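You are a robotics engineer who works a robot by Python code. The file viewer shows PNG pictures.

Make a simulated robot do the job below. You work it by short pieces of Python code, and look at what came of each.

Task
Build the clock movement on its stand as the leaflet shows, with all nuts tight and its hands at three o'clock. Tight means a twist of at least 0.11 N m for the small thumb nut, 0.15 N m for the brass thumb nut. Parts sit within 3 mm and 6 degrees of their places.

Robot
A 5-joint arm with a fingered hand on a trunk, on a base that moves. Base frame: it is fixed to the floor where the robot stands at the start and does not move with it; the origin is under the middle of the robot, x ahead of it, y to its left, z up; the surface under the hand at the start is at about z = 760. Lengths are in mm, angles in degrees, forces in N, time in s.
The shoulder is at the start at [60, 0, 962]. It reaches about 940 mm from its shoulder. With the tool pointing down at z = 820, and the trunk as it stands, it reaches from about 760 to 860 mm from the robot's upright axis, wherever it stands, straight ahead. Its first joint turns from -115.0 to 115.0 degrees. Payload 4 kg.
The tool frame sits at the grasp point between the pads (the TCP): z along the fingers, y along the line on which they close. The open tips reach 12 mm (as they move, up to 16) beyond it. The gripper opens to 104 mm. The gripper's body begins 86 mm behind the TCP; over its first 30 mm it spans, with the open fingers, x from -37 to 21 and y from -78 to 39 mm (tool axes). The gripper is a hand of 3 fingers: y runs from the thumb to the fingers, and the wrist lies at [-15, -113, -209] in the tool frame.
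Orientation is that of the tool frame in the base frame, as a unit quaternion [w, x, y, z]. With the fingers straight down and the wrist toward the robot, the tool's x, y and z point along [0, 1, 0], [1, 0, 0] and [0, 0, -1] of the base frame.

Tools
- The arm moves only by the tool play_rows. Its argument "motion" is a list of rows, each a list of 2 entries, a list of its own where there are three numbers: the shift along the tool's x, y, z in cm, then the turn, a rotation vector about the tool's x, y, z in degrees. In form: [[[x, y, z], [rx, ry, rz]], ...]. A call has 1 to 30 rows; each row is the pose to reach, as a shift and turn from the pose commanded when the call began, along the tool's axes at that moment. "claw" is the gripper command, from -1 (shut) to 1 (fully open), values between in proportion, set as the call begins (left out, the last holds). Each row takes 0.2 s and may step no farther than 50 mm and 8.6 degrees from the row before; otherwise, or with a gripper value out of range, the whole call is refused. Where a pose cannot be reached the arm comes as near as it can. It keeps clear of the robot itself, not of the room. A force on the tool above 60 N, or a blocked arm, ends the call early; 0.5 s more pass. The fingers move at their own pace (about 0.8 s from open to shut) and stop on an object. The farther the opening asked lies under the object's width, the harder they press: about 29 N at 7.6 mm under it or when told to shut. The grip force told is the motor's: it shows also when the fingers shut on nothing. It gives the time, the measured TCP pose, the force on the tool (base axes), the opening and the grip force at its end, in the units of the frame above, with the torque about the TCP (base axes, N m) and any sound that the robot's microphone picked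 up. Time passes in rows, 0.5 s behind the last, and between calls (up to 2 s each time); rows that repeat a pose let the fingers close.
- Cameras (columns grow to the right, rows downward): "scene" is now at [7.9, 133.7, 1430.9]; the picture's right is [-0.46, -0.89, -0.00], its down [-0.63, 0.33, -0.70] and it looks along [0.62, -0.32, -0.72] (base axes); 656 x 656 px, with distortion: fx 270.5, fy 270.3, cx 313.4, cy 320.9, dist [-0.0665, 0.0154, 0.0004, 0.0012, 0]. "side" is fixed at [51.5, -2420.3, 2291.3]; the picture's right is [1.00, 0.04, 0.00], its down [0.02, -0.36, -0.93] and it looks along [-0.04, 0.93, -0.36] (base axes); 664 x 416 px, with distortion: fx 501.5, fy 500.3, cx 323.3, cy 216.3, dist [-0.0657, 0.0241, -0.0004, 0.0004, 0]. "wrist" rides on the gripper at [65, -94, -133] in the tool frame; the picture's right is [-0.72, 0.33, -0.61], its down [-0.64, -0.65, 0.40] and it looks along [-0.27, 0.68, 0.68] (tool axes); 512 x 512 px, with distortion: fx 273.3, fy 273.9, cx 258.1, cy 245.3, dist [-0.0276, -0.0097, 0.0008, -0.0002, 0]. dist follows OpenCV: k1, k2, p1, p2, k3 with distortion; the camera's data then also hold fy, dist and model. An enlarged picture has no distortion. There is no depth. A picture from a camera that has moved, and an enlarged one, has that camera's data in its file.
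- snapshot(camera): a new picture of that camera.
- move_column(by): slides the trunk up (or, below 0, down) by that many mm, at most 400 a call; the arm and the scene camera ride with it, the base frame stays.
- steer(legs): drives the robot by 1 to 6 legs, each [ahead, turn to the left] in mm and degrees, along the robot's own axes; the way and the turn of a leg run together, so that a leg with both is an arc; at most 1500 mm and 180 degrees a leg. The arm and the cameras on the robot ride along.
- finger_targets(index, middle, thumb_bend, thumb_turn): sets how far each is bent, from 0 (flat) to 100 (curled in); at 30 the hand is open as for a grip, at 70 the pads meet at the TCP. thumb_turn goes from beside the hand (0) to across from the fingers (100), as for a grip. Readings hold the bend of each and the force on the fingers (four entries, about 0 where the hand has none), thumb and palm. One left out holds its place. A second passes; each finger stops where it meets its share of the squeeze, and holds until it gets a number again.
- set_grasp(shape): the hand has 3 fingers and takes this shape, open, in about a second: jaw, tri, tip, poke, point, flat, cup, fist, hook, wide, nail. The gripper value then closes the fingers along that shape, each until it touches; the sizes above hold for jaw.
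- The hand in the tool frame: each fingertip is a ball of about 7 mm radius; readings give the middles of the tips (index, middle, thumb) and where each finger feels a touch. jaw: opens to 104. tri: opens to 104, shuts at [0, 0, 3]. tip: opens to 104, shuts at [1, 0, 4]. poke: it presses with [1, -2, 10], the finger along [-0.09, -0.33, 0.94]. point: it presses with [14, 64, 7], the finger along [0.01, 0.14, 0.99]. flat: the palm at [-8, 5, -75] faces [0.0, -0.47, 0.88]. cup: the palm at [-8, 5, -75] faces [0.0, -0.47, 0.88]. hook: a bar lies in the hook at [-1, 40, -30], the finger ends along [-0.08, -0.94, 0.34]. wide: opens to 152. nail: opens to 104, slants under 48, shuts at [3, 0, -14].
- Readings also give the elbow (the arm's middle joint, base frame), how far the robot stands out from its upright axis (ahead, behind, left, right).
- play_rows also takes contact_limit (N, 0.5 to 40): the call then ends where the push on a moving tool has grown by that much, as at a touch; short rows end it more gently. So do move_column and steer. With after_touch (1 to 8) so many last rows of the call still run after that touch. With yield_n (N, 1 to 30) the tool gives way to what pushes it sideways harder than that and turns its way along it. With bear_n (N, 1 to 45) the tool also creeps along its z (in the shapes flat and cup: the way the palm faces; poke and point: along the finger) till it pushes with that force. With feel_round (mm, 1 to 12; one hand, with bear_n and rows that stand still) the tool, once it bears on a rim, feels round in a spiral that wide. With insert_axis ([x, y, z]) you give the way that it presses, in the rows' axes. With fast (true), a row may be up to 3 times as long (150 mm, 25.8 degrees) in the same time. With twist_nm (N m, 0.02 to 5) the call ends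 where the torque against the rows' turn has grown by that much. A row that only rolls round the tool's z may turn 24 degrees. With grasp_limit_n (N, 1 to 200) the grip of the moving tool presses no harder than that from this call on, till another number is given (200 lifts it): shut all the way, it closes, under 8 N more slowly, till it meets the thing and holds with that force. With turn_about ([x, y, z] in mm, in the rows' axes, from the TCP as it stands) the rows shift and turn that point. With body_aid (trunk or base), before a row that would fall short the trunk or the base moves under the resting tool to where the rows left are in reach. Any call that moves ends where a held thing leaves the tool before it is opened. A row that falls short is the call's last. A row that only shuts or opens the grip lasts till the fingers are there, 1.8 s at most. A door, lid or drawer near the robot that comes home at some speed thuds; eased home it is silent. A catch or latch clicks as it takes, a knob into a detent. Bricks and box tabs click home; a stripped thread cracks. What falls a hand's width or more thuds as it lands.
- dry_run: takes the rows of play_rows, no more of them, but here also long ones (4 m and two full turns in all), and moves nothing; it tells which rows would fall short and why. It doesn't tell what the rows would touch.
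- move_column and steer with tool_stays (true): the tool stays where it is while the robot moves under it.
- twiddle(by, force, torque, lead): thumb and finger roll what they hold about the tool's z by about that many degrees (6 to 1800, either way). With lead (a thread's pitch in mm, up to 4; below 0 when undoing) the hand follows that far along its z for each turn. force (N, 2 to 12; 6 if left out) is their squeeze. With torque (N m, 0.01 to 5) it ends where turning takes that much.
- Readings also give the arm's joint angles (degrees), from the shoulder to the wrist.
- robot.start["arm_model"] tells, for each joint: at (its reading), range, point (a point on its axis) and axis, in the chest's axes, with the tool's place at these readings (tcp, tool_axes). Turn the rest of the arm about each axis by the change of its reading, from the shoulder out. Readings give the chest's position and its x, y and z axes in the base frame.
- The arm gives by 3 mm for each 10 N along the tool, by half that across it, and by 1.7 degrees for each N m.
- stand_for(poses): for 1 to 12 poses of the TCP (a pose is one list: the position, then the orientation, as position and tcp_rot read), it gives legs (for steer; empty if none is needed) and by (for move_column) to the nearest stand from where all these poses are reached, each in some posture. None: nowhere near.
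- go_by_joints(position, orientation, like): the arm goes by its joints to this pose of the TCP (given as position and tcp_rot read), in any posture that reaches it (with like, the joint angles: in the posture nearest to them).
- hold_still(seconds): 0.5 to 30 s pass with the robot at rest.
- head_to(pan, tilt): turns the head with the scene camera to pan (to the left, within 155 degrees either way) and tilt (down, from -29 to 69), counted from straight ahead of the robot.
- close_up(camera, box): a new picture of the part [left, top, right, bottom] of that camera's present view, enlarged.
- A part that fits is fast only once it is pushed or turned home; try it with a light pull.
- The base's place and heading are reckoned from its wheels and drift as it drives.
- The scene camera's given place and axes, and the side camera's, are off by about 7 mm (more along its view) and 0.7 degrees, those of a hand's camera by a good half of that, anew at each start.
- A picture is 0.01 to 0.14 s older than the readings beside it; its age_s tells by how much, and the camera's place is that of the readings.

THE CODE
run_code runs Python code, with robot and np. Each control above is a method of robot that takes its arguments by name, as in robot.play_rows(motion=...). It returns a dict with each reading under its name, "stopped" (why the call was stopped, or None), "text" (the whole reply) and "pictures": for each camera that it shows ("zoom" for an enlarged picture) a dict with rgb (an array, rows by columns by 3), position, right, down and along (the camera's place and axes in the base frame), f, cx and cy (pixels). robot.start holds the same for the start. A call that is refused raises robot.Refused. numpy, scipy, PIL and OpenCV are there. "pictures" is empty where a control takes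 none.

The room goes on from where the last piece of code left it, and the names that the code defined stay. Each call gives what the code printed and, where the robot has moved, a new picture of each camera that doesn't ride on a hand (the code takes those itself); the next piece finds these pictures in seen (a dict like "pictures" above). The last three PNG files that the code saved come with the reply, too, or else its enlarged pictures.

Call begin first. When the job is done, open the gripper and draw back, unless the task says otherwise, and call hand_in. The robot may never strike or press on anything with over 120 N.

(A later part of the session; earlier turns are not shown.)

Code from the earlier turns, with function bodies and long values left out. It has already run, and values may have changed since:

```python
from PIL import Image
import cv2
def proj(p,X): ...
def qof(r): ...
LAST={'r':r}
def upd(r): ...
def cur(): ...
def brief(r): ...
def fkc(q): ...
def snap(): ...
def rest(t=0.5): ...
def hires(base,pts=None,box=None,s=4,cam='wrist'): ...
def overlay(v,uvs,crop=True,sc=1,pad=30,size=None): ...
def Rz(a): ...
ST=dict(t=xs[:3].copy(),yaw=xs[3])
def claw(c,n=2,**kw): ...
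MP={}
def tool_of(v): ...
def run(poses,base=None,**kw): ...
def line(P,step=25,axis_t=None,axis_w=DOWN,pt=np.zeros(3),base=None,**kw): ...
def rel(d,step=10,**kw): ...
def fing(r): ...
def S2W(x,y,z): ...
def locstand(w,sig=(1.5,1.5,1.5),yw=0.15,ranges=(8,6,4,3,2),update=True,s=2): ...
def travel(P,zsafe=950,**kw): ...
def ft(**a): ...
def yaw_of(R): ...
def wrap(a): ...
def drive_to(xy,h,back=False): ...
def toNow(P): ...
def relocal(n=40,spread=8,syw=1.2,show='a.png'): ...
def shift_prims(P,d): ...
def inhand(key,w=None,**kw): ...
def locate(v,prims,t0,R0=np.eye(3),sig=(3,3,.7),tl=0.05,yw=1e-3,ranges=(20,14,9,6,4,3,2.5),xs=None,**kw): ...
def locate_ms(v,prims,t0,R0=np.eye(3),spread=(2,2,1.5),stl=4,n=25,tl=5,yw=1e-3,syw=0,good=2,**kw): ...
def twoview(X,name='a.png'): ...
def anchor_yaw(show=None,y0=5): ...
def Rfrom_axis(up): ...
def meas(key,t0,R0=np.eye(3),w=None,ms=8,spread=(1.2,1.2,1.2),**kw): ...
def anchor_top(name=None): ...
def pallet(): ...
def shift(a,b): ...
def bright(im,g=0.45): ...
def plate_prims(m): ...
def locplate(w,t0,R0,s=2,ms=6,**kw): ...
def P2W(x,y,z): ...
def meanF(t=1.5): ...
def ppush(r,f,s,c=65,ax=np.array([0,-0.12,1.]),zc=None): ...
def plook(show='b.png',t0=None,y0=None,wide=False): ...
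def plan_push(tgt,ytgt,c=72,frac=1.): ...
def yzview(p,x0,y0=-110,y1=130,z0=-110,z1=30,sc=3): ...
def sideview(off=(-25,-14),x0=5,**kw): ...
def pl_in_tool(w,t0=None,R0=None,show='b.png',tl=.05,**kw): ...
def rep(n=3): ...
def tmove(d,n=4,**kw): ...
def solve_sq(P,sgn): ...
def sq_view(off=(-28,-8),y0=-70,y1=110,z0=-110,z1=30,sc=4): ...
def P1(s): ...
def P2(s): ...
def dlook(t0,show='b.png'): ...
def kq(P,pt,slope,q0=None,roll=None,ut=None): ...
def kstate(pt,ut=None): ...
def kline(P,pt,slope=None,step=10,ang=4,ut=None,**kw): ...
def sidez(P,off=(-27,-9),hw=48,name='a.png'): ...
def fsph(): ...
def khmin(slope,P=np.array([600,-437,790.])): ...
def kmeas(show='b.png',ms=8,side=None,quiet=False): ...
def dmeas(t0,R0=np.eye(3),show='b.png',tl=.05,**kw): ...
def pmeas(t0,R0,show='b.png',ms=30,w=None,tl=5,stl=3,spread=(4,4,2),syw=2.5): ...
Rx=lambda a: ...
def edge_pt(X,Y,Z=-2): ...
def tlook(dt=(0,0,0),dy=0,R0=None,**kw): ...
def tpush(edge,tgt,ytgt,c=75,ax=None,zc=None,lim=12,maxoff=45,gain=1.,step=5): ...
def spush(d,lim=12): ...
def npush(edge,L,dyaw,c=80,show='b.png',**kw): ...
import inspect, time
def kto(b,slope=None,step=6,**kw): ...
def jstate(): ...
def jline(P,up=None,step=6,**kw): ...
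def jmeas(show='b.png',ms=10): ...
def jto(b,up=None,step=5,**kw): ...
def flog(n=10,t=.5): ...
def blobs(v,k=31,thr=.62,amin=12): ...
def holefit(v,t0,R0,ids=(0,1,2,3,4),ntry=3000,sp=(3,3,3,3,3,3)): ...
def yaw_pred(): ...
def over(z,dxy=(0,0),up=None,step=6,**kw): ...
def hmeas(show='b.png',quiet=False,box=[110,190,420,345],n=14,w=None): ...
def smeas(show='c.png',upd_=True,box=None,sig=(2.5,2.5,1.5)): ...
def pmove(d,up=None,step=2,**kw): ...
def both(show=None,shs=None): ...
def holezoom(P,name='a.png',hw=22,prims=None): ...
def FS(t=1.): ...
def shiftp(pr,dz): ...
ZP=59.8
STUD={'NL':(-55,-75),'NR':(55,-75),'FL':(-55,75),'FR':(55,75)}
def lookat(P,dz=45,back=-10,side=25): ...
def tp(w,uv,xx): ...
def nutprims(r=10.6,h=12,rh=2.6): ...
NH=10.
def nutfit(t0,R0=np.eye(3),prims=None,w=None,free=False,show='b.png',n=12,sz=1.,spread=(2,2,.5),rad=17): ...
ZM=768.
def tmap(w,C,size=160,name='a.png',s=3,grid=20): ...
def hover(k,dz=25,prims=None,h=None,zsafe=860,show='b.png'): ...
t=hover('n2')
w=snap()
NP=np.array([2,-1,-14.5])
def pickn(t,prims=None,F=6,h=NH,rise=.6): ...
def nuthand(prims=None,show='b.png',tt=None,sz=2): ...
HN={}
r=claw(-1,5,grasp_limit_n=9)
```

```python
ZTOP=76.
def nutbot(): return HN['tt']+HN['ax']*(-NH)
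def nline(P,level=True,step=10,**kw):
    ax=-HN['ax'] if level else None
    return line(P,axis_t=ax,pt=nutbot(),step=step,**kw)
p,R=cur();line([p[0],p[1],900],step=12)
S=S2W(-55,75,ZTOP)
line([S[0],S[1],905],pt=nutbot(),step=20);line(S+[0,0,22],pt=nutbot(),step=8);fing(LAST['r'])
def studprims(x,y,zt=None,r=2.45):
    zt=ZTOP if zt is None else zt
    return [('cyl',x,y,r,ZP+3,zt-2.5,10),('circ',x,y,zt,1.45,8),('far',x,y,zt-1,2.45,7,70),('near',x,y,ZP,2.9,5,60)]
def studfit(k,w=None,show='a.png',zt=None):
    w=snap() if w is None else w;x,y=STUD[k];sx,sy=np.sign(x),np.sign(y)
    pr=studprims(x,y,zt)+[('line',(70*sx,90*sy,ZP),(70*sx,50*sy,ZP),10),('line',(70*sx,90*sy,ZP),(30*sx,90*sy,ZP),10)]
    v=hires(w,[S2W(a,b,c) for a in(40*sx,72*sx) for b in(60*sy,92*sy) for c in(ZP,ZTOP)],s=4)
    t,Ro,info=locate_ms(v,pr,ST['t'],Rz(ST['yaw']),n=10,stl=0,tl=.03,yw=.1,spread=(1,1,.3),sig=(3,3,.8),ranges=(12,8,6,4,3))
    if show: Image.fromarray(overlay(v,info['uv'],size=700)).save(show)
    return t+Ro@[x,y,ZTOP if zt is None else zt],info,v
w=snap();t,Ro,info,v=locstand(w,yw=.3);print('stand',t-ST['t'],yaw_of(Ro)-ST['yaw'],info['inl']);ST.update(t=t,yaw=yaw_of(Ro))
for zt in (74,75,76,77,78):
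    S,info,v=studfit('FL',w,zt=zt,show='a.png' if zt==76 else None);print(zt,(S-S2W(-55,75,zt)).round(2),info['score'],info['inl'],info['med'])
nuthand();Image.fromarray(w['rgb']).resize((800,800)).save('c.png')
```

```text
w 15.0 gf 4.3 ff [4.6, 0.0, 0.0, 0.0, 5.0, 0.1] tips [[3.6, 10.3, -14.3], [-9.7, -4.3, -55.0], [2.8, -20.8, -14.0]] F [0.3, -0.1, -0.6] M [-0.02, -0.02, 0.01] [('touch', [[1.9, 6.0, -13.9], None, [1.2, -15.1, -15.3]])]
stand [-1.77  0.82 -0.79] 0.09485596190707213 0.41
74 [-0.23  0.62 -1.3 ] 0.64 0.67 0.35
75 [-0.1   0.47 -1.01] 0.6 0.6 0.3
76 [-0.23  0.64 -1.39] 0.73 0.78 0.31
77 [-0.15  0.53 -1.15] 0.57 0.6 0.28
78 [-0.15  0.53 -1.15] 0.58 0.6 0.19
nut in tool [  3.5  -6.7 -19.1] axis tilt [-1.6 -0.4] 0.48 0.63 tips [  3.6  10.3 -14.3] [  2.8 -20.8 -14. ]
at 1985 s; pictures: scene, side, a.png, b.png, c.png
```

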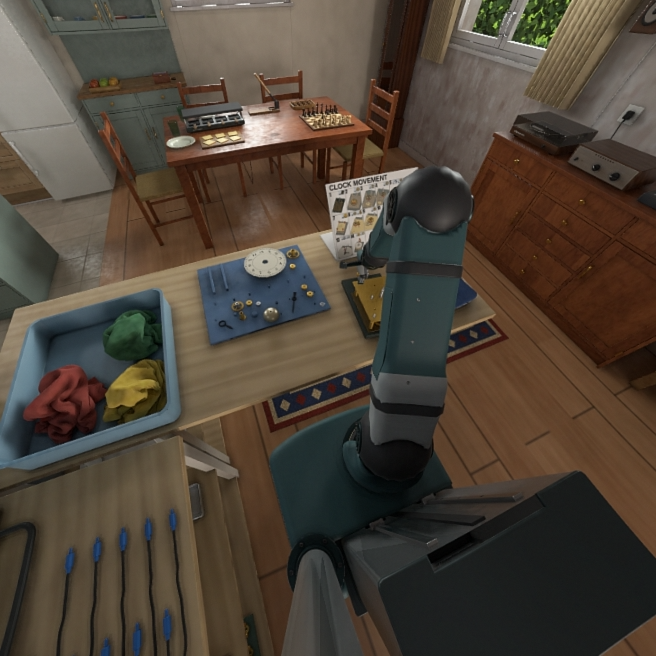

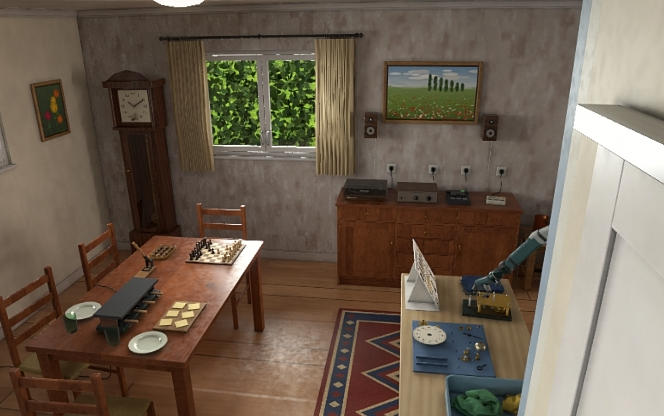

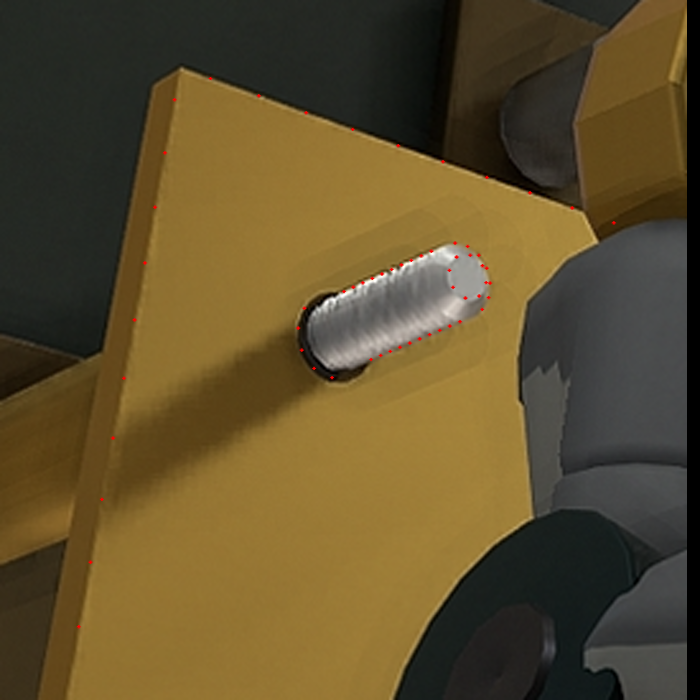

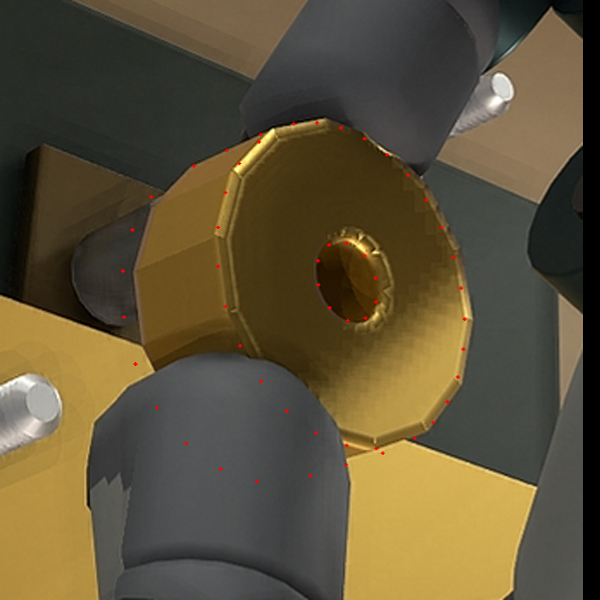

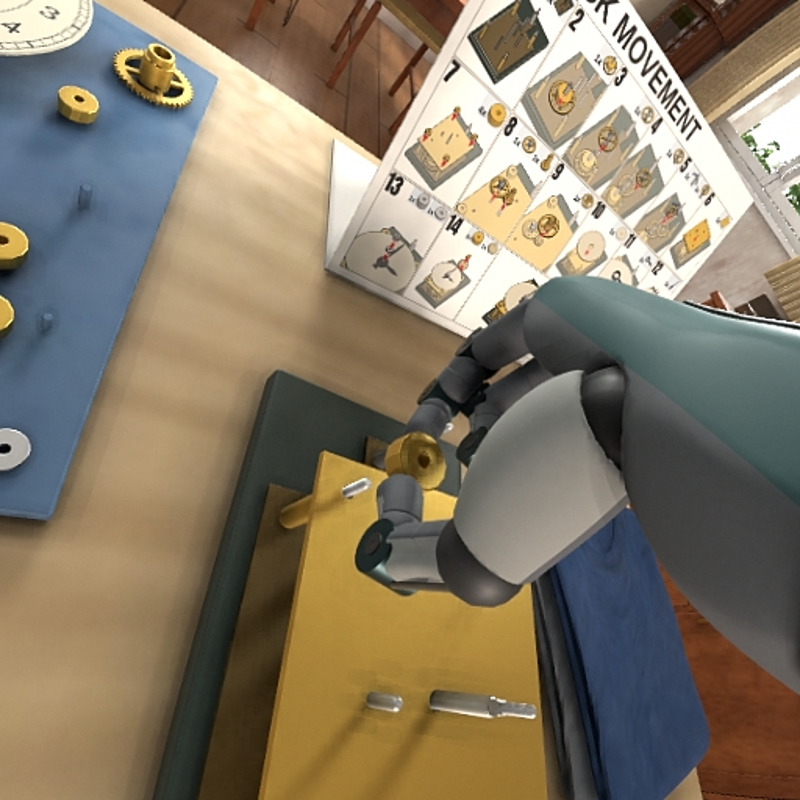

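```python
from scipy.spatial import ConvexHull
def polyprims(v,t,Ro,R=11.,h=10.,c=.5,N=14,rb=2.55,mask=True):
    a=np.arange(N)*2*np.pi/N;ring=lambda r,z:np.c_[r*np.cos(a),r*np.sin(a),np.full(N,z)]
    V=np.vstack([ring(R,-c),ring(R,-h+c),ring(R-c,0),ring(R-c,-h)]);uv=proj(v,t+V@Ro.T);hv=ConvexHull(uv).vertices
    oc=Ro.T@(v['position']-t);segs=[(V[i],V[j]) for i,j in zip(hv,np.roll(hv,-1)) if np.linalg.norm(V[i]-V[j])>2]
    for i in range(N):
        j=(i+1)%N;m=(V[i]+V[j])/2
        if m[:2]@(oc[:2]-m[:2])/np.linalg.norm(m[:2])/np.linalg.norm(oc[:2])>.3: segs.append((V[i],V[j]))
    out=[]
    if mask:
        p,Rt=tool_of(v);T=np.array(LAST['r']['fingertips'])[2];cap=[p+Rt@(T+np.array([0,-1,-.3])*s) for s in (0,4,8,12)];o=v['position']
        def hid(X):
            d=X-o;L=np.linalg.norm(d);d/=L
            return any((q-o)@d<L+3 and np.linalg.norm(np.cross(q-o,d))<7.3 for q in cap)
    for A,B in segs:
        if mask and (hid(t+Ro@(A*.85+B*.15)) or hid(t+Ro@(A*.15+B*.85))): continue
        out.append(('line',tuple(A*.92+B*.08),tuple(A*.08+B*.92),max(3,int(np.linalg.norm(A-B)*.7))))
    return out+[('circ',0,0,-c,rb,10)]
def polyfit(v,t0,R0,free=True,sz=2,nyaw=5,n=2,spread=(.6,.6,.6),**g):
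    res=[];N=g.get('N',14)
    for y in np.arange(nyaw)*360/N/nyaw:
        Ry=R0@Rz(y);pr=polyprims(v,t0,Ry,**g)
        t,Ro,info=locate_ms(v,pr,t0,Ry,n=n,stl=1.5 if free else 0,tl=5 if free else .05,yw=4,spread=spread,sig=(4,4,sz),ranges=(10,7,5,3))
        res.append((info['score'],t,Ro))
    res.sort(key=lambda a:-a[0]);best=None
    for s,t,Ro in res[:2]:
        pr=polyprims(v,t,Ro,**g);t,Ro,info=locate_ms(v,pr,t,Ro,n=3,stl=.7 if free else 0,tl=5 if free else .05,yw=4,syw=1,spread=(.3,.3,.3),sig=(4,4,sz),ranges=(5,3,2))
        if best is None or info['score']>best[2]['score']: best=(t,Ro,info)
    return best
w=snap();p,R=tool_of(w);t0=p+R@[2,-4,-16.5];v=hires(w,[t0+[a,b,c] for a in(-17,17) for b in(-17,17) for c in(-12,3)],s=6)
bb=None
for h in (8,8.5,9,9.5,10):
    t,Ro,info=polyfit(v,t0,np.eye(3),h=h,sz=3);print(h,(R.T@(t-p)).round(1),np.degrees(np.arcsin((R.T@Ro[:,2])[:2])).round(1),info['score'],info['inl'],info['med'])
    if bb is None or info['score']>bb['score']: bb=info
Image.fromarray(overlay(v,bb['uv'],size=800,pad=40)).save('b.png')
```

```text
8 [  2.3  -5.1 -18.1] [-4.1  2. ] 0.52 0.59 0.48
8.5 [  2.6  -5.4 -17.9] [-1.5  0.4] 0.52 0.56 0.43
9 [  2.7  -5.5 -18. ] [-1.4  0.2] 0.56 0.7 0.36
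9.5 [  2.7  -5.6 -18.4] [-0.5 -1.9] 0.67 0.81 0.27
10 [  2.3  -5.1 -18. ] [-1.1 -1.4] 0.75 0.8 0.08
at 1985 s; pictures: b.png
```

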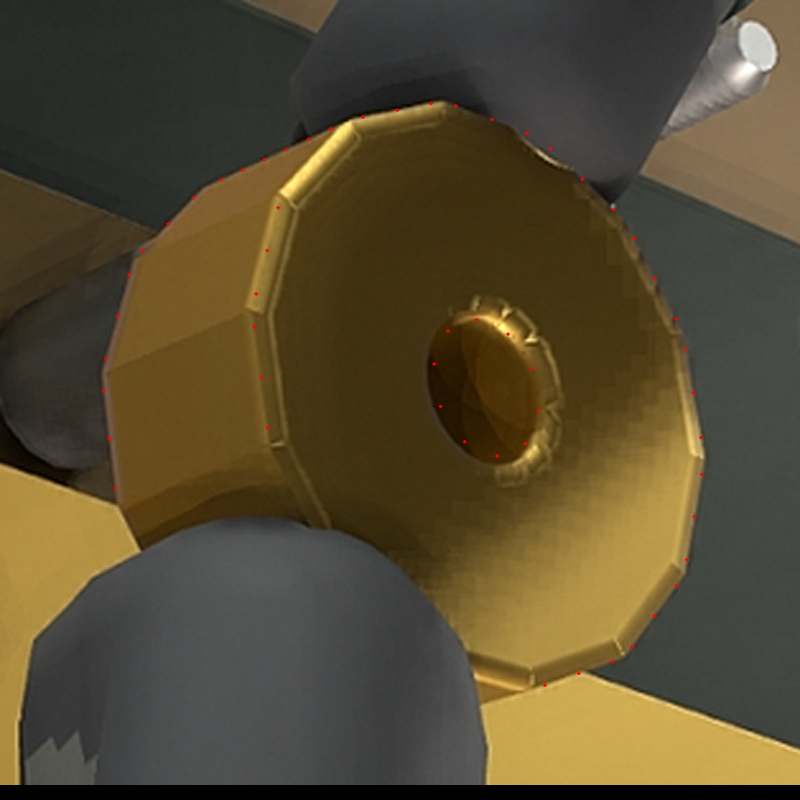

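```python
HN.update(tt=R.T@(t-p),Rt=R.T@Ro,ax=R.T@Ro[:,2],g=dict(h=10.))
def nuthand(w=None,show='b.png',fresh=False,quiet=False):
    w=snap() if w is None else w;p,R=tool_of(w);T=np.array(LAST['r']['fingertips']);g=HN['g'];rr=g.get('R',11)+6
    if fresh: t0=p+R@((T[0]+T[2])/2+[-.5,0,-3.5]);R0=np.eye(3)
    else: t0=p+R@HN['tt'];R0=R@HN['Rt']
    v=hires(w,[t0+[a,b,c] for a in(-rr,rr) for b in(-rr,rr) for c in(-12,3)],s=6)
    t,Ro,info=polyfit(v,t0,R0,sz=3,nyaw=5 if fresh else 1,n=4,spread=(1,1,1) if fresh else (.5,.5,.5),**g)
    if not fresh and info['score']<.62:
        t2,Ro2,i2=polyfit(v,t0,R0,sz=3,nyaw=5,n=4,spread=(1,1,1),**g)
        if i2['score']>info['score']: t,Ro,info=t2,Ro2,i2
    if show: Image.fromarray(overlay(v,info['uv'],size=600,pad=90)).save(show)
    HN.update(tt=R.T@(t-p),Rt=R.T@Ro,ax=R.T@Ro[:,2],t=t,R=Ro,score=info['score'])
    if not quiet: print('nut in tool',HN['tt'].round(1),'tilt',np.degrees(np.arcsin(HN['ax'][:2])).round(1),'world tilt',np.degrees(np.arcsin(Ro[:2,2])).round(1),info['score'],info['med'],'tips',T[0],T[2])
def nutbot(): return HN['tt']-HN['ax']*HN['g']['h']
def nalign(k,gaps=(14,9,8,8),tol=.45,fit=None):
    S=None
    for i,g in enumerate(gaps):
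        w=snap();S,info,v=(fit or studfit)(k,w);nuthand(w,quiet=i>0);p,R=tool_of(w);e=S-(p+R@nutbot());print('  err',e.round(2),info['score'],HN['score'])
        if i>1 and np.hypot(*e[:2])<tol: return e
        p,R=cur();line(p+R@nutbot()+e+[0,0,g],pt=nutbot(),step=4,contact_limit=2)
    w=snap();S,info,v=(fit or studfit)(k,w);p,R=tool_of(w);e=S-(p+R@nutbot());print('  err',e.round(2),info['score']);return e
e=nalign('FL')
```

```text
nut in tool [  2.3  -5.1 -17.9] tilt [-1.1 -1.5] world tilt [2.1 0.2] 0.73 0.09 tips [  3.6  10.3 -14.3] [  2.8 -20.8 -14. ]
  err [ -1.33   1.13 -27.64] 0.74 0.73
  err [ -0.49  -0.6  -12.53] 0.54 0.74
  err [-1.03 -0.69 -8.01] 0.47 0.73
  err [-0.12  0.33 -8.23] 0.42 0.72
at 1988 s; pictures: scene, side, a.png, b.png
```

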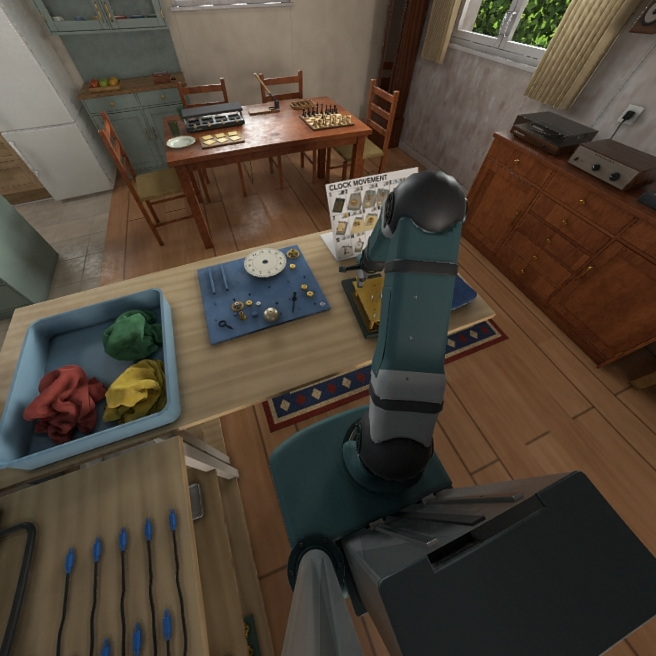

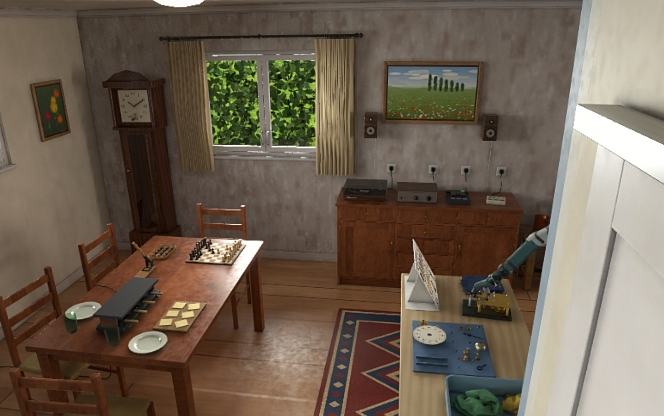

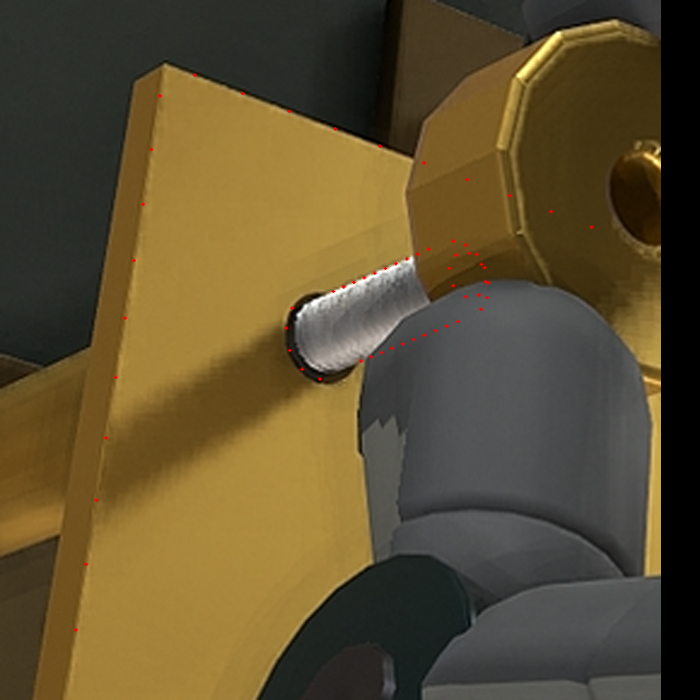

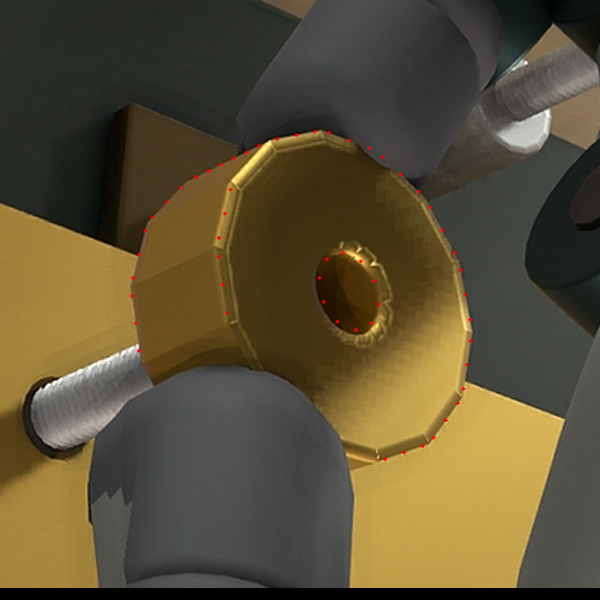

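```python
p,R=cur();B0=p+R@nutbot();ZS0=B0[2]+e[2]
r=line(B0+[e[0]*.5,e[1]*.5,e[2]-9],pt=nutbot(),step=1.,contact_limit=1.8);fing(r)
p,R=cur();print('bottom below stud top',ZS0-(p+R@nutbot())[2]);nuthand();p,R=cur();print('after refit',ZS0-(p+R@nutbot())[2],(p+R@nutbot()-B0).round(1))
```

```text
STOP: stopped in row 18: the force on the tool changed by as much as was asked; the commanded pose now lies on the row's line, as far along as the tool got
  w 14.8 gf 4.6 ff [5.0, 0.1, 0.0, 0.1, 5.9, 0.1] tips [[3.8, 11.3, -12.9], [-9.4, -2.6, -55.9], [2.4, -19.8, -15.1]] F [-1.2, -3.1, -3.0] M [0.07, 0.02, -0.01] [('touch', [[2.4, 6.1, -12.8], None, [2.2, -13.9, -14.6]])]
bottom below stud top 10.014581659035798
nut in tool [  2.6  -4.5 -17.1] tilt [-0.3  0.3] world tilt [0.  0.1] 0.71 0.11 tips [  3.8  11.3 -12.9] [  2.4 -19.8 -15.1]
after refit 10.435362530424754 [ -0.5  -1.1 -18.7]
at 1992 s; pictures: scene, side, b.png
```

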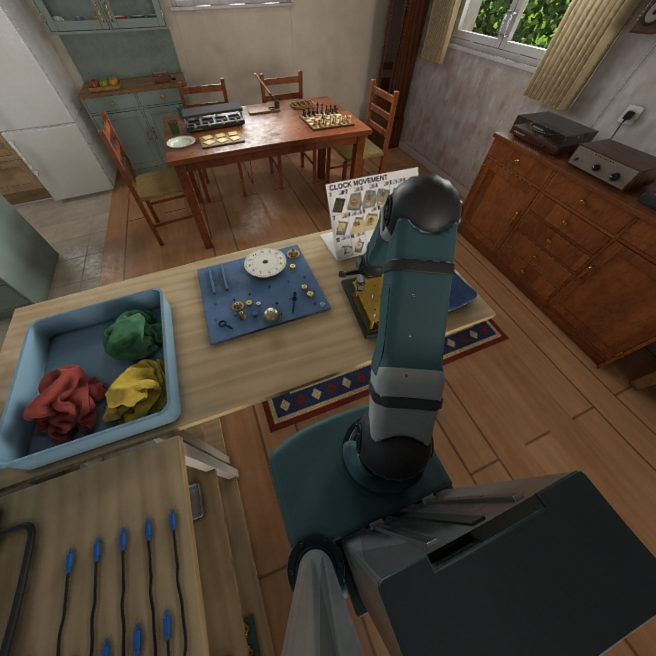

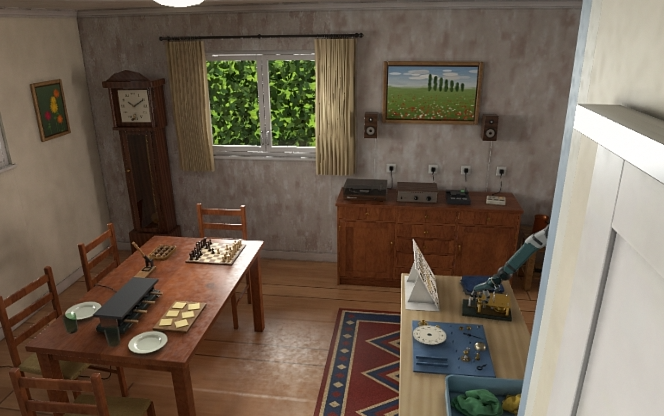

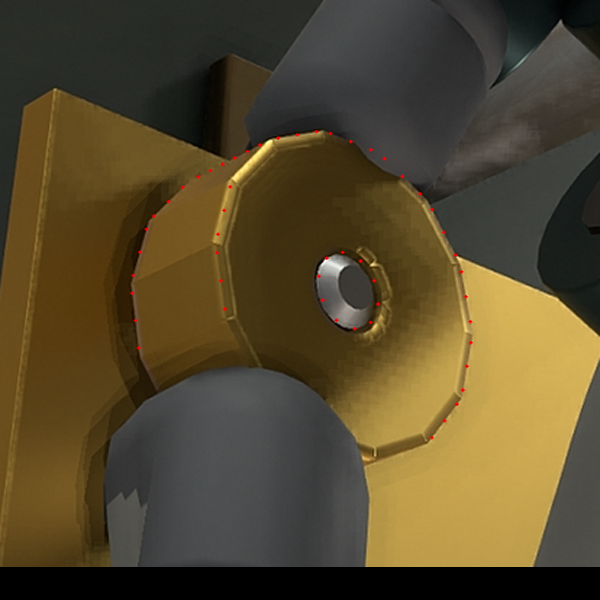

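```python
def nutstate(k,show='b.png',g=None,zt=None):
    """nut on a stud: height of its bottom over the plate, and its turn"""
    w=snap();g=HN['g'] if g is None else g;rr=g.get('R',11)+6
    S,info,v=studfit2(k,w);t0=NS['t'].copy()
    v=hires(w,[t0+[a,b,c] for a in(-rr,rr) for b in(-rr,rr) for c in(-12,3)],s=6)
    t,Ro,i2=polyfit(v,t0,np.eye(3),free=False,sz=2,nyaw=6,n=3,spread=(.7,.7,1),**g)
    if show: Image.fromarray(overlay(v,i2['uv'],size=600,pad=120)).save(show)
    o=v['position'];d=t-o;s=((S-o)[:2]@d[:2])/(d[:2]@d[:2]);zt_=(o+d*s)[2];gap=zt_-g['h']-(S[2]-ZTOP+ZP)
    p,R=tool_of(w);NS.update(t=t,gap=gap,tt=R.T@(t-p));print('nut gap %.1f (free fit %.1f)'%(gap,t[2]-g['h']-(S[2]-ZTOP+ZP)),'yaw %.1f'%(yaw_of(Ro)%(360/14)),'in tool',NS['tt'].round(1),i2['score'],info['score'])
    return gap
def studfit2(k,w,show=None):
    x,y=STUD[k];sx,sy=np.sign(x),np.sign(y)
    t,Ro,info,v=locstand(w,yw=.2,sig=(1.5,1.5,1.),ranges=(6,4,3,2));info['score']=info['inl']
    return t+Ro@[x,y,ZTOP],info,v
NS=dict(t=HN['t'].copy())
nutstate('FL',show=None)
r=upd(robot.twiddle(by=120,lead=0.8,force=6));print(r['text'])
nutstate('FL')
```

```text
nut gap 5.2 (free fit 5.0) yaw 9.8 in tool [  2.6  -4.5 -17.1] 0.73 0.27
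clock: 2004.9
position: [866.3, -22.9, 847.3]
tcp_rot: [-0.001, -0.543, 0.84, 0.002]
ft_force: [0.6, -0.7, 0.1]
moment: [0.01, 0.02, -0.01]
grip_width: 22.7
grip_force: 0.0
shape: nail
bend: [73.0, 94.0, 50.0, 100.0]
finger forces: [0.0, 0.0, 0.0, 0.0, 0.7, 0.1]
fingertips: [[8.2, 14.9, -13.3], [-9.2, -3.3, -48.6], [-3.2, -22.2, -15.4]]
touch: [-, -, [-1.3, -16.3, -12.3]]
joint angles: [25.3, 39.3, 0.0, 109.5, 0.0, -6.0, -0.2]
elbow: [1171.9, -147.0, 1341.0]
trunk travel left (down, up): [-614.0, 376.0]
robot x, y, heading: [1450.2, -247.9, -179.1]
stands out: [646.0, 286.0, 326.0, 326.0]
chest position: [1454.6, -245.9, 1100.5]
chest axes: [[-0.9999, -0.0156, 0.0], [0.0156, -0.9999, -0.0001], [0.0, -0.0001, 1.0]]
head pan, tilt: [-19.9, 54.9]
fingers rolled: 115.0
strokes: 6
stopped: it turns too hard, or the strokes slip, at about 0.09 N m
nut gap 5.2 (free fit 5.4) yaw 4.3 in tool [  2.7  -5.2 -12.3] 0.72 0.29
at 2005 s; pictures: scene, side, b.png
```

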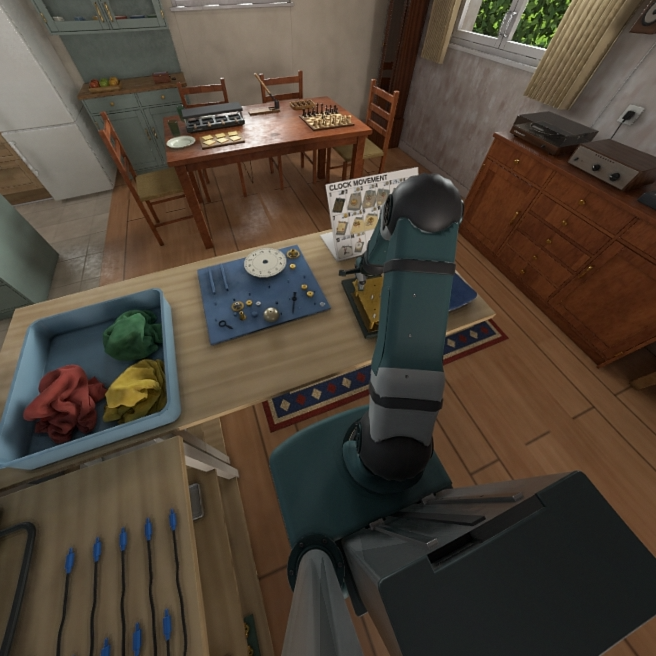

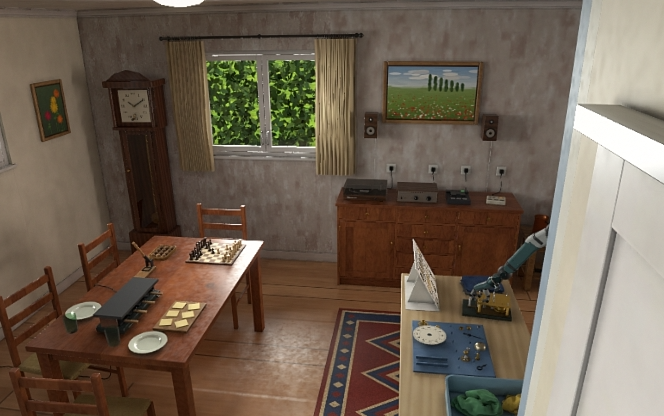

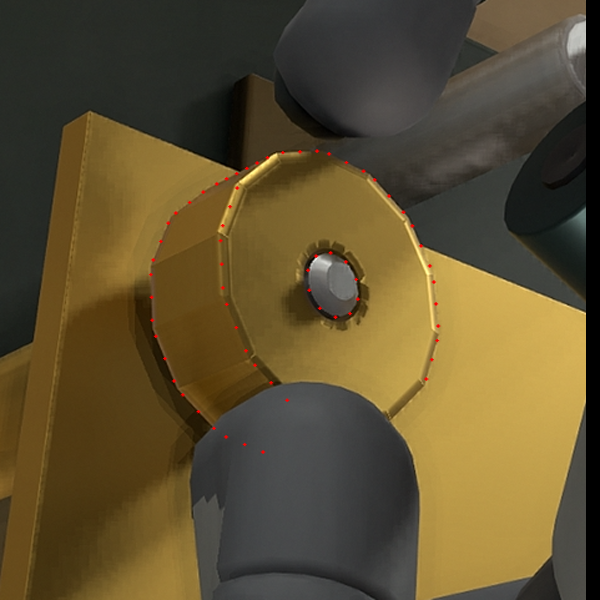

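```python
def protr(v,t,rt=1.5,rs=2.5,lo=-2.5,hi=9):
    """height of the stud's top over the nut's top"""
    g=cv2.GaussianBlur(v['rgb'].astype(np.float32),(0,0),.7);best=[]
    a=np.linspace(0,2*np.pi,40,endpoint=False);U=np.c_[np.cos(a),np.sin(a),0*a];oc=v['position']-t;far=U[:,:2]@oc[:2]<-.2*np.hypot(*oc[:2])
    def smp(X): uv=proj(v,X).astype(np.float32);return cv2.remap(g,uv[None,:,0],uv[None,:,1],cv2.INTER_LINEAR)[0]
    zs=np.arange(lo,hi,.05)
    for z in zs:
        c=t+[0,0,z];i_=smp(c+U*(rt-.2));o_=smp(c+U*(rt+.2));s=np.sqrt(np.abs(i_-o_).mean(1)).mean()-.08*i_.std(0).mean()
        c2=c-[0,0,rs-rt];s+=.4*np.sqrt(np.abs(smp(c2+U[far]*(rs-.2))-smp(c2+U[far]*(rs+.2))).mean(1)).mean()
        best.append(s)
    return zs[int(np.argmax(best))]
def nutstate(k=None,show='b.png',g=None,rt=1.5,rs=2.5,fresh=True):
    w=snap();g=HN['g'] if g is None else g;rr=g.get('R',11)+6;t0=NS['t'].copy()
    v=hires(w,[t0+[a,b,c] for a in(-rr,rr) for b in(-rr,rr) for c in(-12,6)],s=6)
    t,Ro,i2=polyfit(v,t0,np.eye(3),free=False,sz=2,nyaw=6,n=3,spread=(.7,.7,1),**g)
    h=protr(v,t,rt,rs);a=np.linspace(0,2*np.pi,10,endpoint=False)
    if show: Image.fromarray(overlay(v,[i2['uv'],proj(v,t+np.c_[rt*np.cos(a),rt*np.sin(a),0*a+h])],size=600,pad=100)).save(show)
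    p,R=tool_of(w);NS.update(t=t,h=h,tt=R.T@(t-p),score=i2['score']);print('stud out %.2f'%h,'yaw %.1f'%(yaw_of(Ro)%(360/g.get('N',14))),'in tool',NS['tt'].round(1),'fit',i2['score'],'tcp z',cur()[0][2])
    return h
nutstate(show='a.png')
def centre_on(tt,step=2,**kw):
    p,R=cur();return line(p+R@NS['tt'],pt=np.array(tt,float),step=step,contact_limit=4,**kw)
r=claw(-0.4,3);fing(r);centre_on([2.8,-3.5,-18]);nutstate(show=None)
r=upd(robot.twiddle(by=60,force=6));print({k:r.get(k) for k in('clock','position','fingertips','fingers rolled','strokes','stopped','grip_width')})
nutstate()
```

```text
stud out 0.55 yaw 4.3 in tool [  2.7  -5.2 -12.3] fit 0.77 tcp z 847.3
  w 31.0 gf 0.1 ff [0.0, 0.0, 0.0, 0.0, 0.0, 0.1] tips [[1.6, 22.4, -12.9], [-8.2, -3.9, -47.3], [2.3, -23.5, -15.2]] F [0.6, -0.3, -0.1] M [-0.01, 0.01, -0.01] []
stud out 0.55 yaw 4.5 in tool [  2.   -3.1 -17.8] fit 0.9 tcp z 839.9
{'clock': 2018.3, 'position': [868.4, -24.4, 839.8], 'fingertips': [[7.0, 16.0, -12.5], [-8.9, -3.2, -51.9], [-0.9, -19.4, -14.8]], 'fingers rolled': 58.0, 'strokes': 4, 'stopped': None, 'grip_width': 20.5}
stud out 0.70 yaw 3.7 in tool [  2.4  -3.  -18.4] fit 0.82 tcp z 839.8
at 2018 s; pictures: scene, side, a.png, b.png
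```

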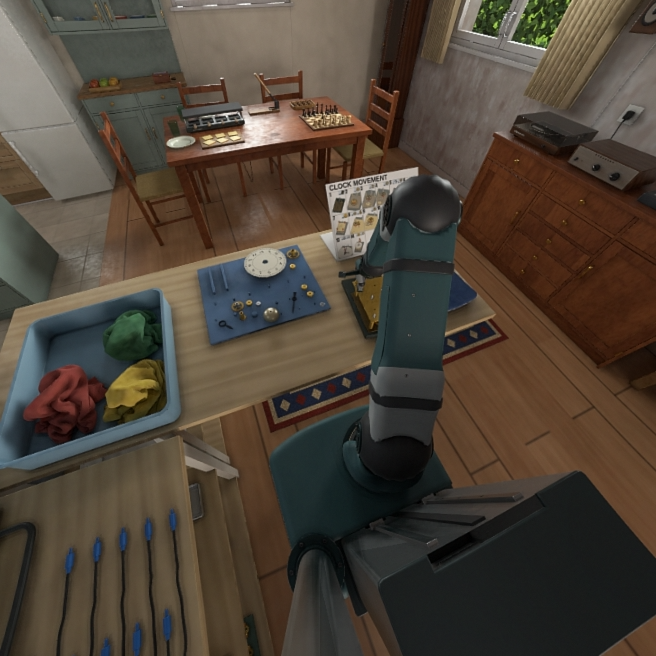

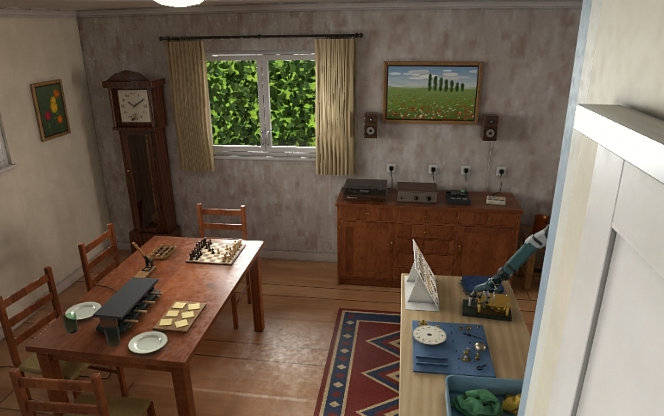

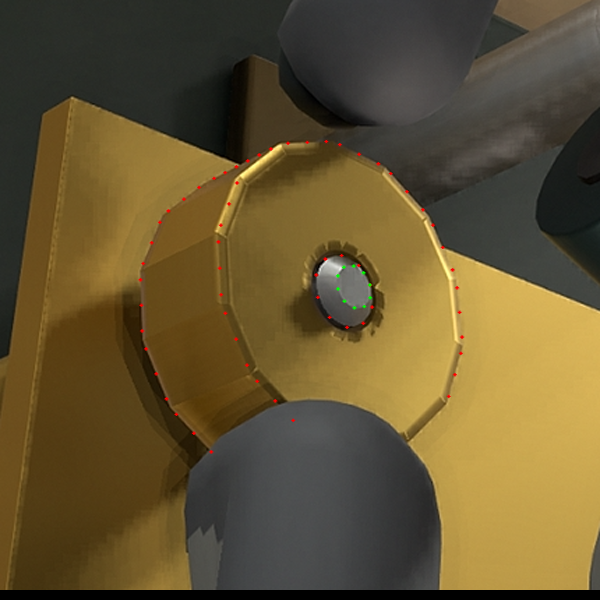

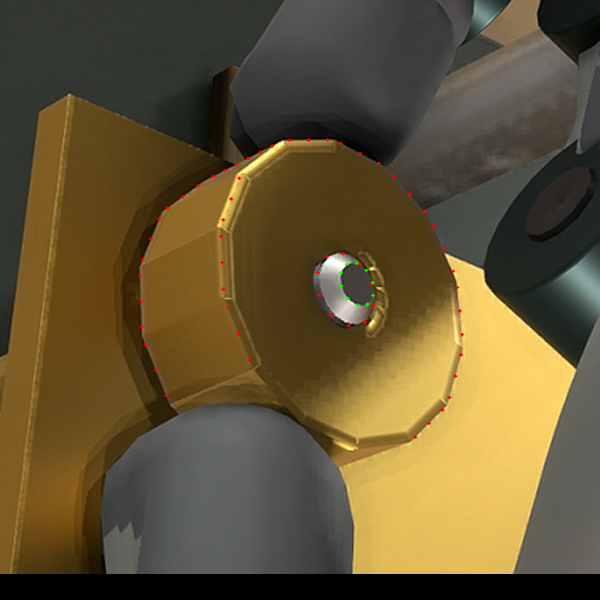

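```python
def tw(by=1800,**kw):
    t0=time.time();r=upd(robot.twiddle(by=by,**kw));print('  tw',r['clock'],'rolled',r.get('fingers rolled'),'strokes',r.get('strokes'),'|',r['stopped'],'|',[l for l in r['text'].split('\n') if l.startswith(('stopped','sound','torque'))],r['fingertips'][0],r['fingertips'][2],'%.0fs'%(time.time()-t0));return r
for i in range(2):
    tw(force=6);nutstate()
tw(force=4);nutstate()
```

```text
tw 2044.7 rolled 394.0 strokes 12 | None | [] [2.7, 19.6, -13.2] [1.4, -20.4, -14.1] 68s
stud out 2.10 yaw 22.0 in tool [  1.8  -2.7 -16.9] fit 0.81 tcp z 839.9
  tw 2063.6 rolled 251.0 strokes 8 | it turns too hard, or the strokes slip, at about 0.11 N m | ['stopped: it turns too hard, or the strokes slip, at about 0.11 N m'] [1.9, 18.4, -13.4] [2.8, -19.9, -13.8] 53s
stud out 2.70 yaw 15.2 in tool [  1.8  -2.8 -16.2] fit 0.81 tcp z 839.9
  tw 2070.9 rolled 53.0 strokes 2 | it turns too hard, or the strokes slip, at about 0.12 N m | ['stopped: it turns too hard, or the strokes slip, at about 0.12 N m'] [2.1, 19.2, -13.3] [4.0, -21.1, -14.1] 19s
stud out 2.70 yaw 13.0 in tool [  1.9  -2.9 -16.2] fit 0.85 tcp z 839.9
at 2071 s; pictures: scene, side, b.png
```

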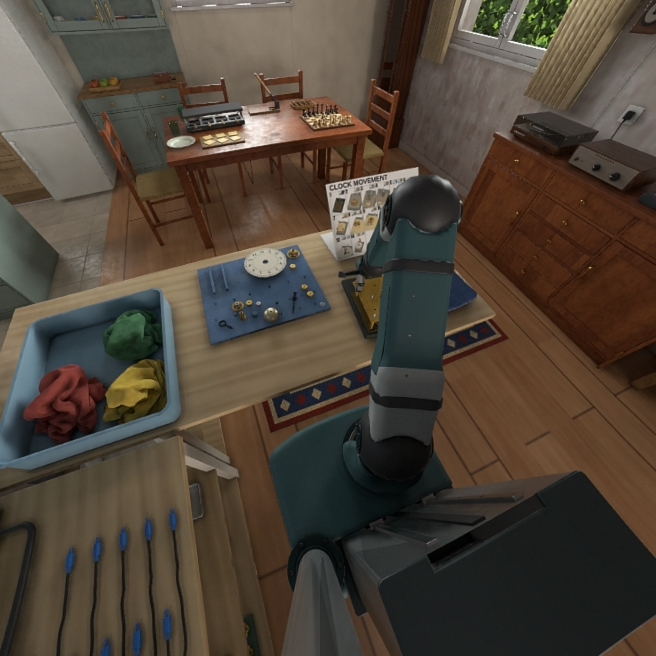

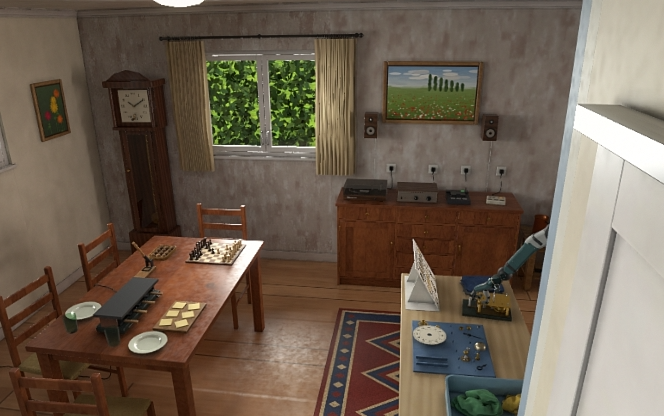

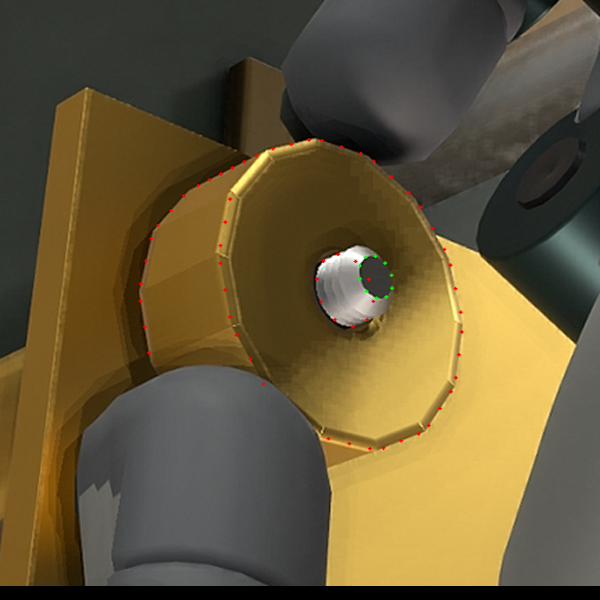

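```python
r=claw(-0.42,3);centre_on([2.3,-2,-17.8]);nutstate(show=None)
r=tw(by=90,force=10,torque=0.19);print(r['text'][-420:]);brief(r);nutstate()
```

```text
stud out 2.60 yaw 12.9 in tool [  3.1  -2.1 -17.8] fit 0.83 tcp z 840.2
  tw 2110.7 rolled 51.0 strokes 2 | it turns too hard, or the strokes slip, at about 0.04 N m | ['stopped: it turns too hard, or the strokes slip, at about 0.04 N m'] [1.2, 25.3, -13.4] [1.0, -27.2, -15.7] 103s
172.1, -143.3, 1338.4]
trunk travel left (down, up): [-614.0, 376.0]
robot x, y, heading: [1450.3, -247.9, -179.1]
stands out: [641.0, 286.0, 326.0, 326.0]
chest position: [1454.6, -245.9, 1100.5]
chest axes: [[-0.9999, -0.0153, -0.0001], [0.0153, -0.9999, -0.0001], [-0.0001, -0.0001, 1.0]]
head pan, tilt: [-19.9, 54.9]
fingers rolled: 51.0
strokes: 2
stopped: it turns too hard, or the strokes slip, at about 0.04 N m
t 2110.7 pos [874.8, -18.7, 841.8] F [-0.6, -0.3, -0.2] M [-0.02, 0.0, 0.01] w 36.9 gf 0.0 q [ 26.   39.6 109.7  -5.3  -1. ] stop it turns too hard, or the strokes slip, at about 0.04 N m
stud out 2.65 yaw 23.2 in tool [ 10.3  -0.1 -15.4] fit 0.76 tcp z 841.8
at 2111 s; pictures: scene, side, b.png
```

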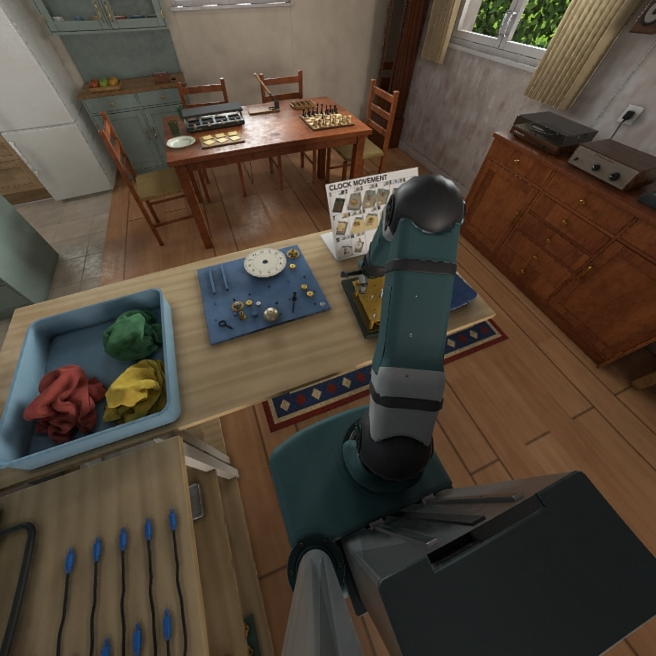

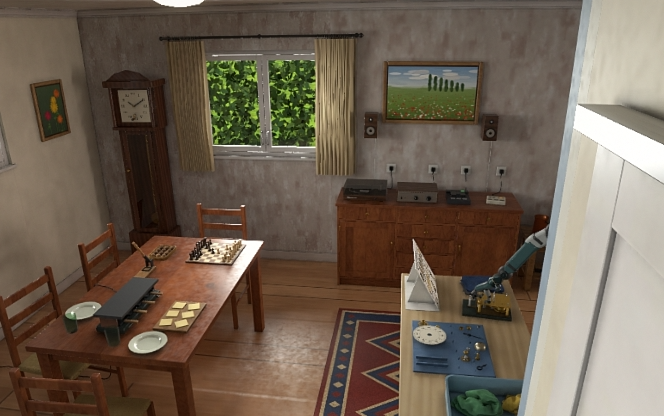

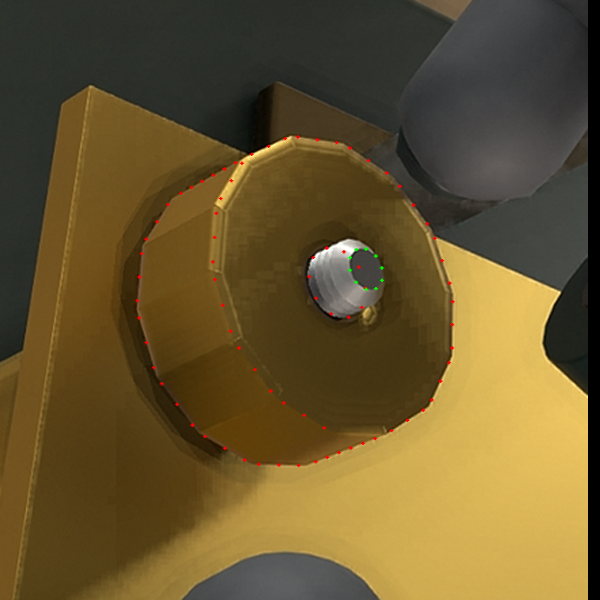

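```python
UY=np.array([0,1.,0]);JG=np.array([-1.6,0,3.])
def rollto(P,roll,pt,step=3,n=None,**kw):
    """pinch axis level, pt at P, wrist roll given"""
    p,R=cur();P0=p+R@pt;q=qof(LAST['r']);r0=q[4];n=n or max(1,int(np.ceil(max(abs(roll-r0)/step,np.linalg.norm(P-P0)/4))));poses=[]
    for i in range(n):
        s=(i+1)/n;q=kq(P0+(P-P0)*s,pt,0,q,roll=r0+(roll-r0)*s,ut=UY);poses.append(fkc(q))
    return run(poses,**kw)
def axtorque(C,n=5):
    M=[];F=[]
    for i in range(n):
        r=rest(.5);f=np.array(r['ft_force']);F.append(f);M.append(np.array(r['moment'])+np.cross((np.array(r['position'])-C)/1000,f))
    return np.mean(M,0),np.mean(F,0)
rel([0,0,50],step=10)
r=upd(robot.set_grasp(shape='jaw'));r=claw(-0.3,5,grasp_limit_n=200);fing(r)
q=qof(LAST['r']);q2=q.copy();q2[4]+=10;print('yaw change for +10 roll',wrap(yaw_of(fkc(q2)[1])-yaw_of(fkc(q)[1])))
rollto(NS['t']+[0,0,22],-10,JG);nutstate(show=None)
rollto(NS['t']+[0,0,7],-10,JG,contact_limit=3);nutstate(show=None)
r=rollto(NS['t']+[0,0,-3.8],-10,JG,n=8,contact_limit=3);fing(r);nutstate();print(axtorque(NS['t']))
```

```text
w 34.6 gf 0.1 ff [0.0, 0.0, 0.0, 0.1, 0.1, 0.1] tips [[5.7, 24.3, 4.3], [-11.5, 24.4, 4.8], [0.0, -26.4, 3.4]] F [0.3, -0.4, -0.7] M [0.02, 0.0, -0.01] []
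yaw change for +10 roll -8.132469914246087
stud out 2.65 yaw 23.1 in tool [ 0.5 -0.4 26. ] fit 0.69 tcp z 882.1
stud out 2.65 yaw 23.1 in tool [-3.2  1.3  8.8] fit 0.63 tcp z 865.1
  w 34.7 gf 0.2 ff [0.0, 0.1, 0.1, 0.0, 2.3, 0.0] tips [[5.7, 24.3, 4.3], [-11.5, 24.4, 4.8], [0.0, -26.4, 3.4]] F [0.5, 0.1, 2.2] M [-0.04, -0.06, 0.03] [('touch', [None, None, [3.6, -29.0, 11.9]])]
stud out 2.65 yaw 22.9 in tool [-2.  -1.1  1.7] fit 0.64 tcp z 860.1
(array([-0.01, -0.05,  0.  ]), array([-0.42,  0.32,  1.8 ]))
at 2123 s; pictures: scene, side, b.png
```

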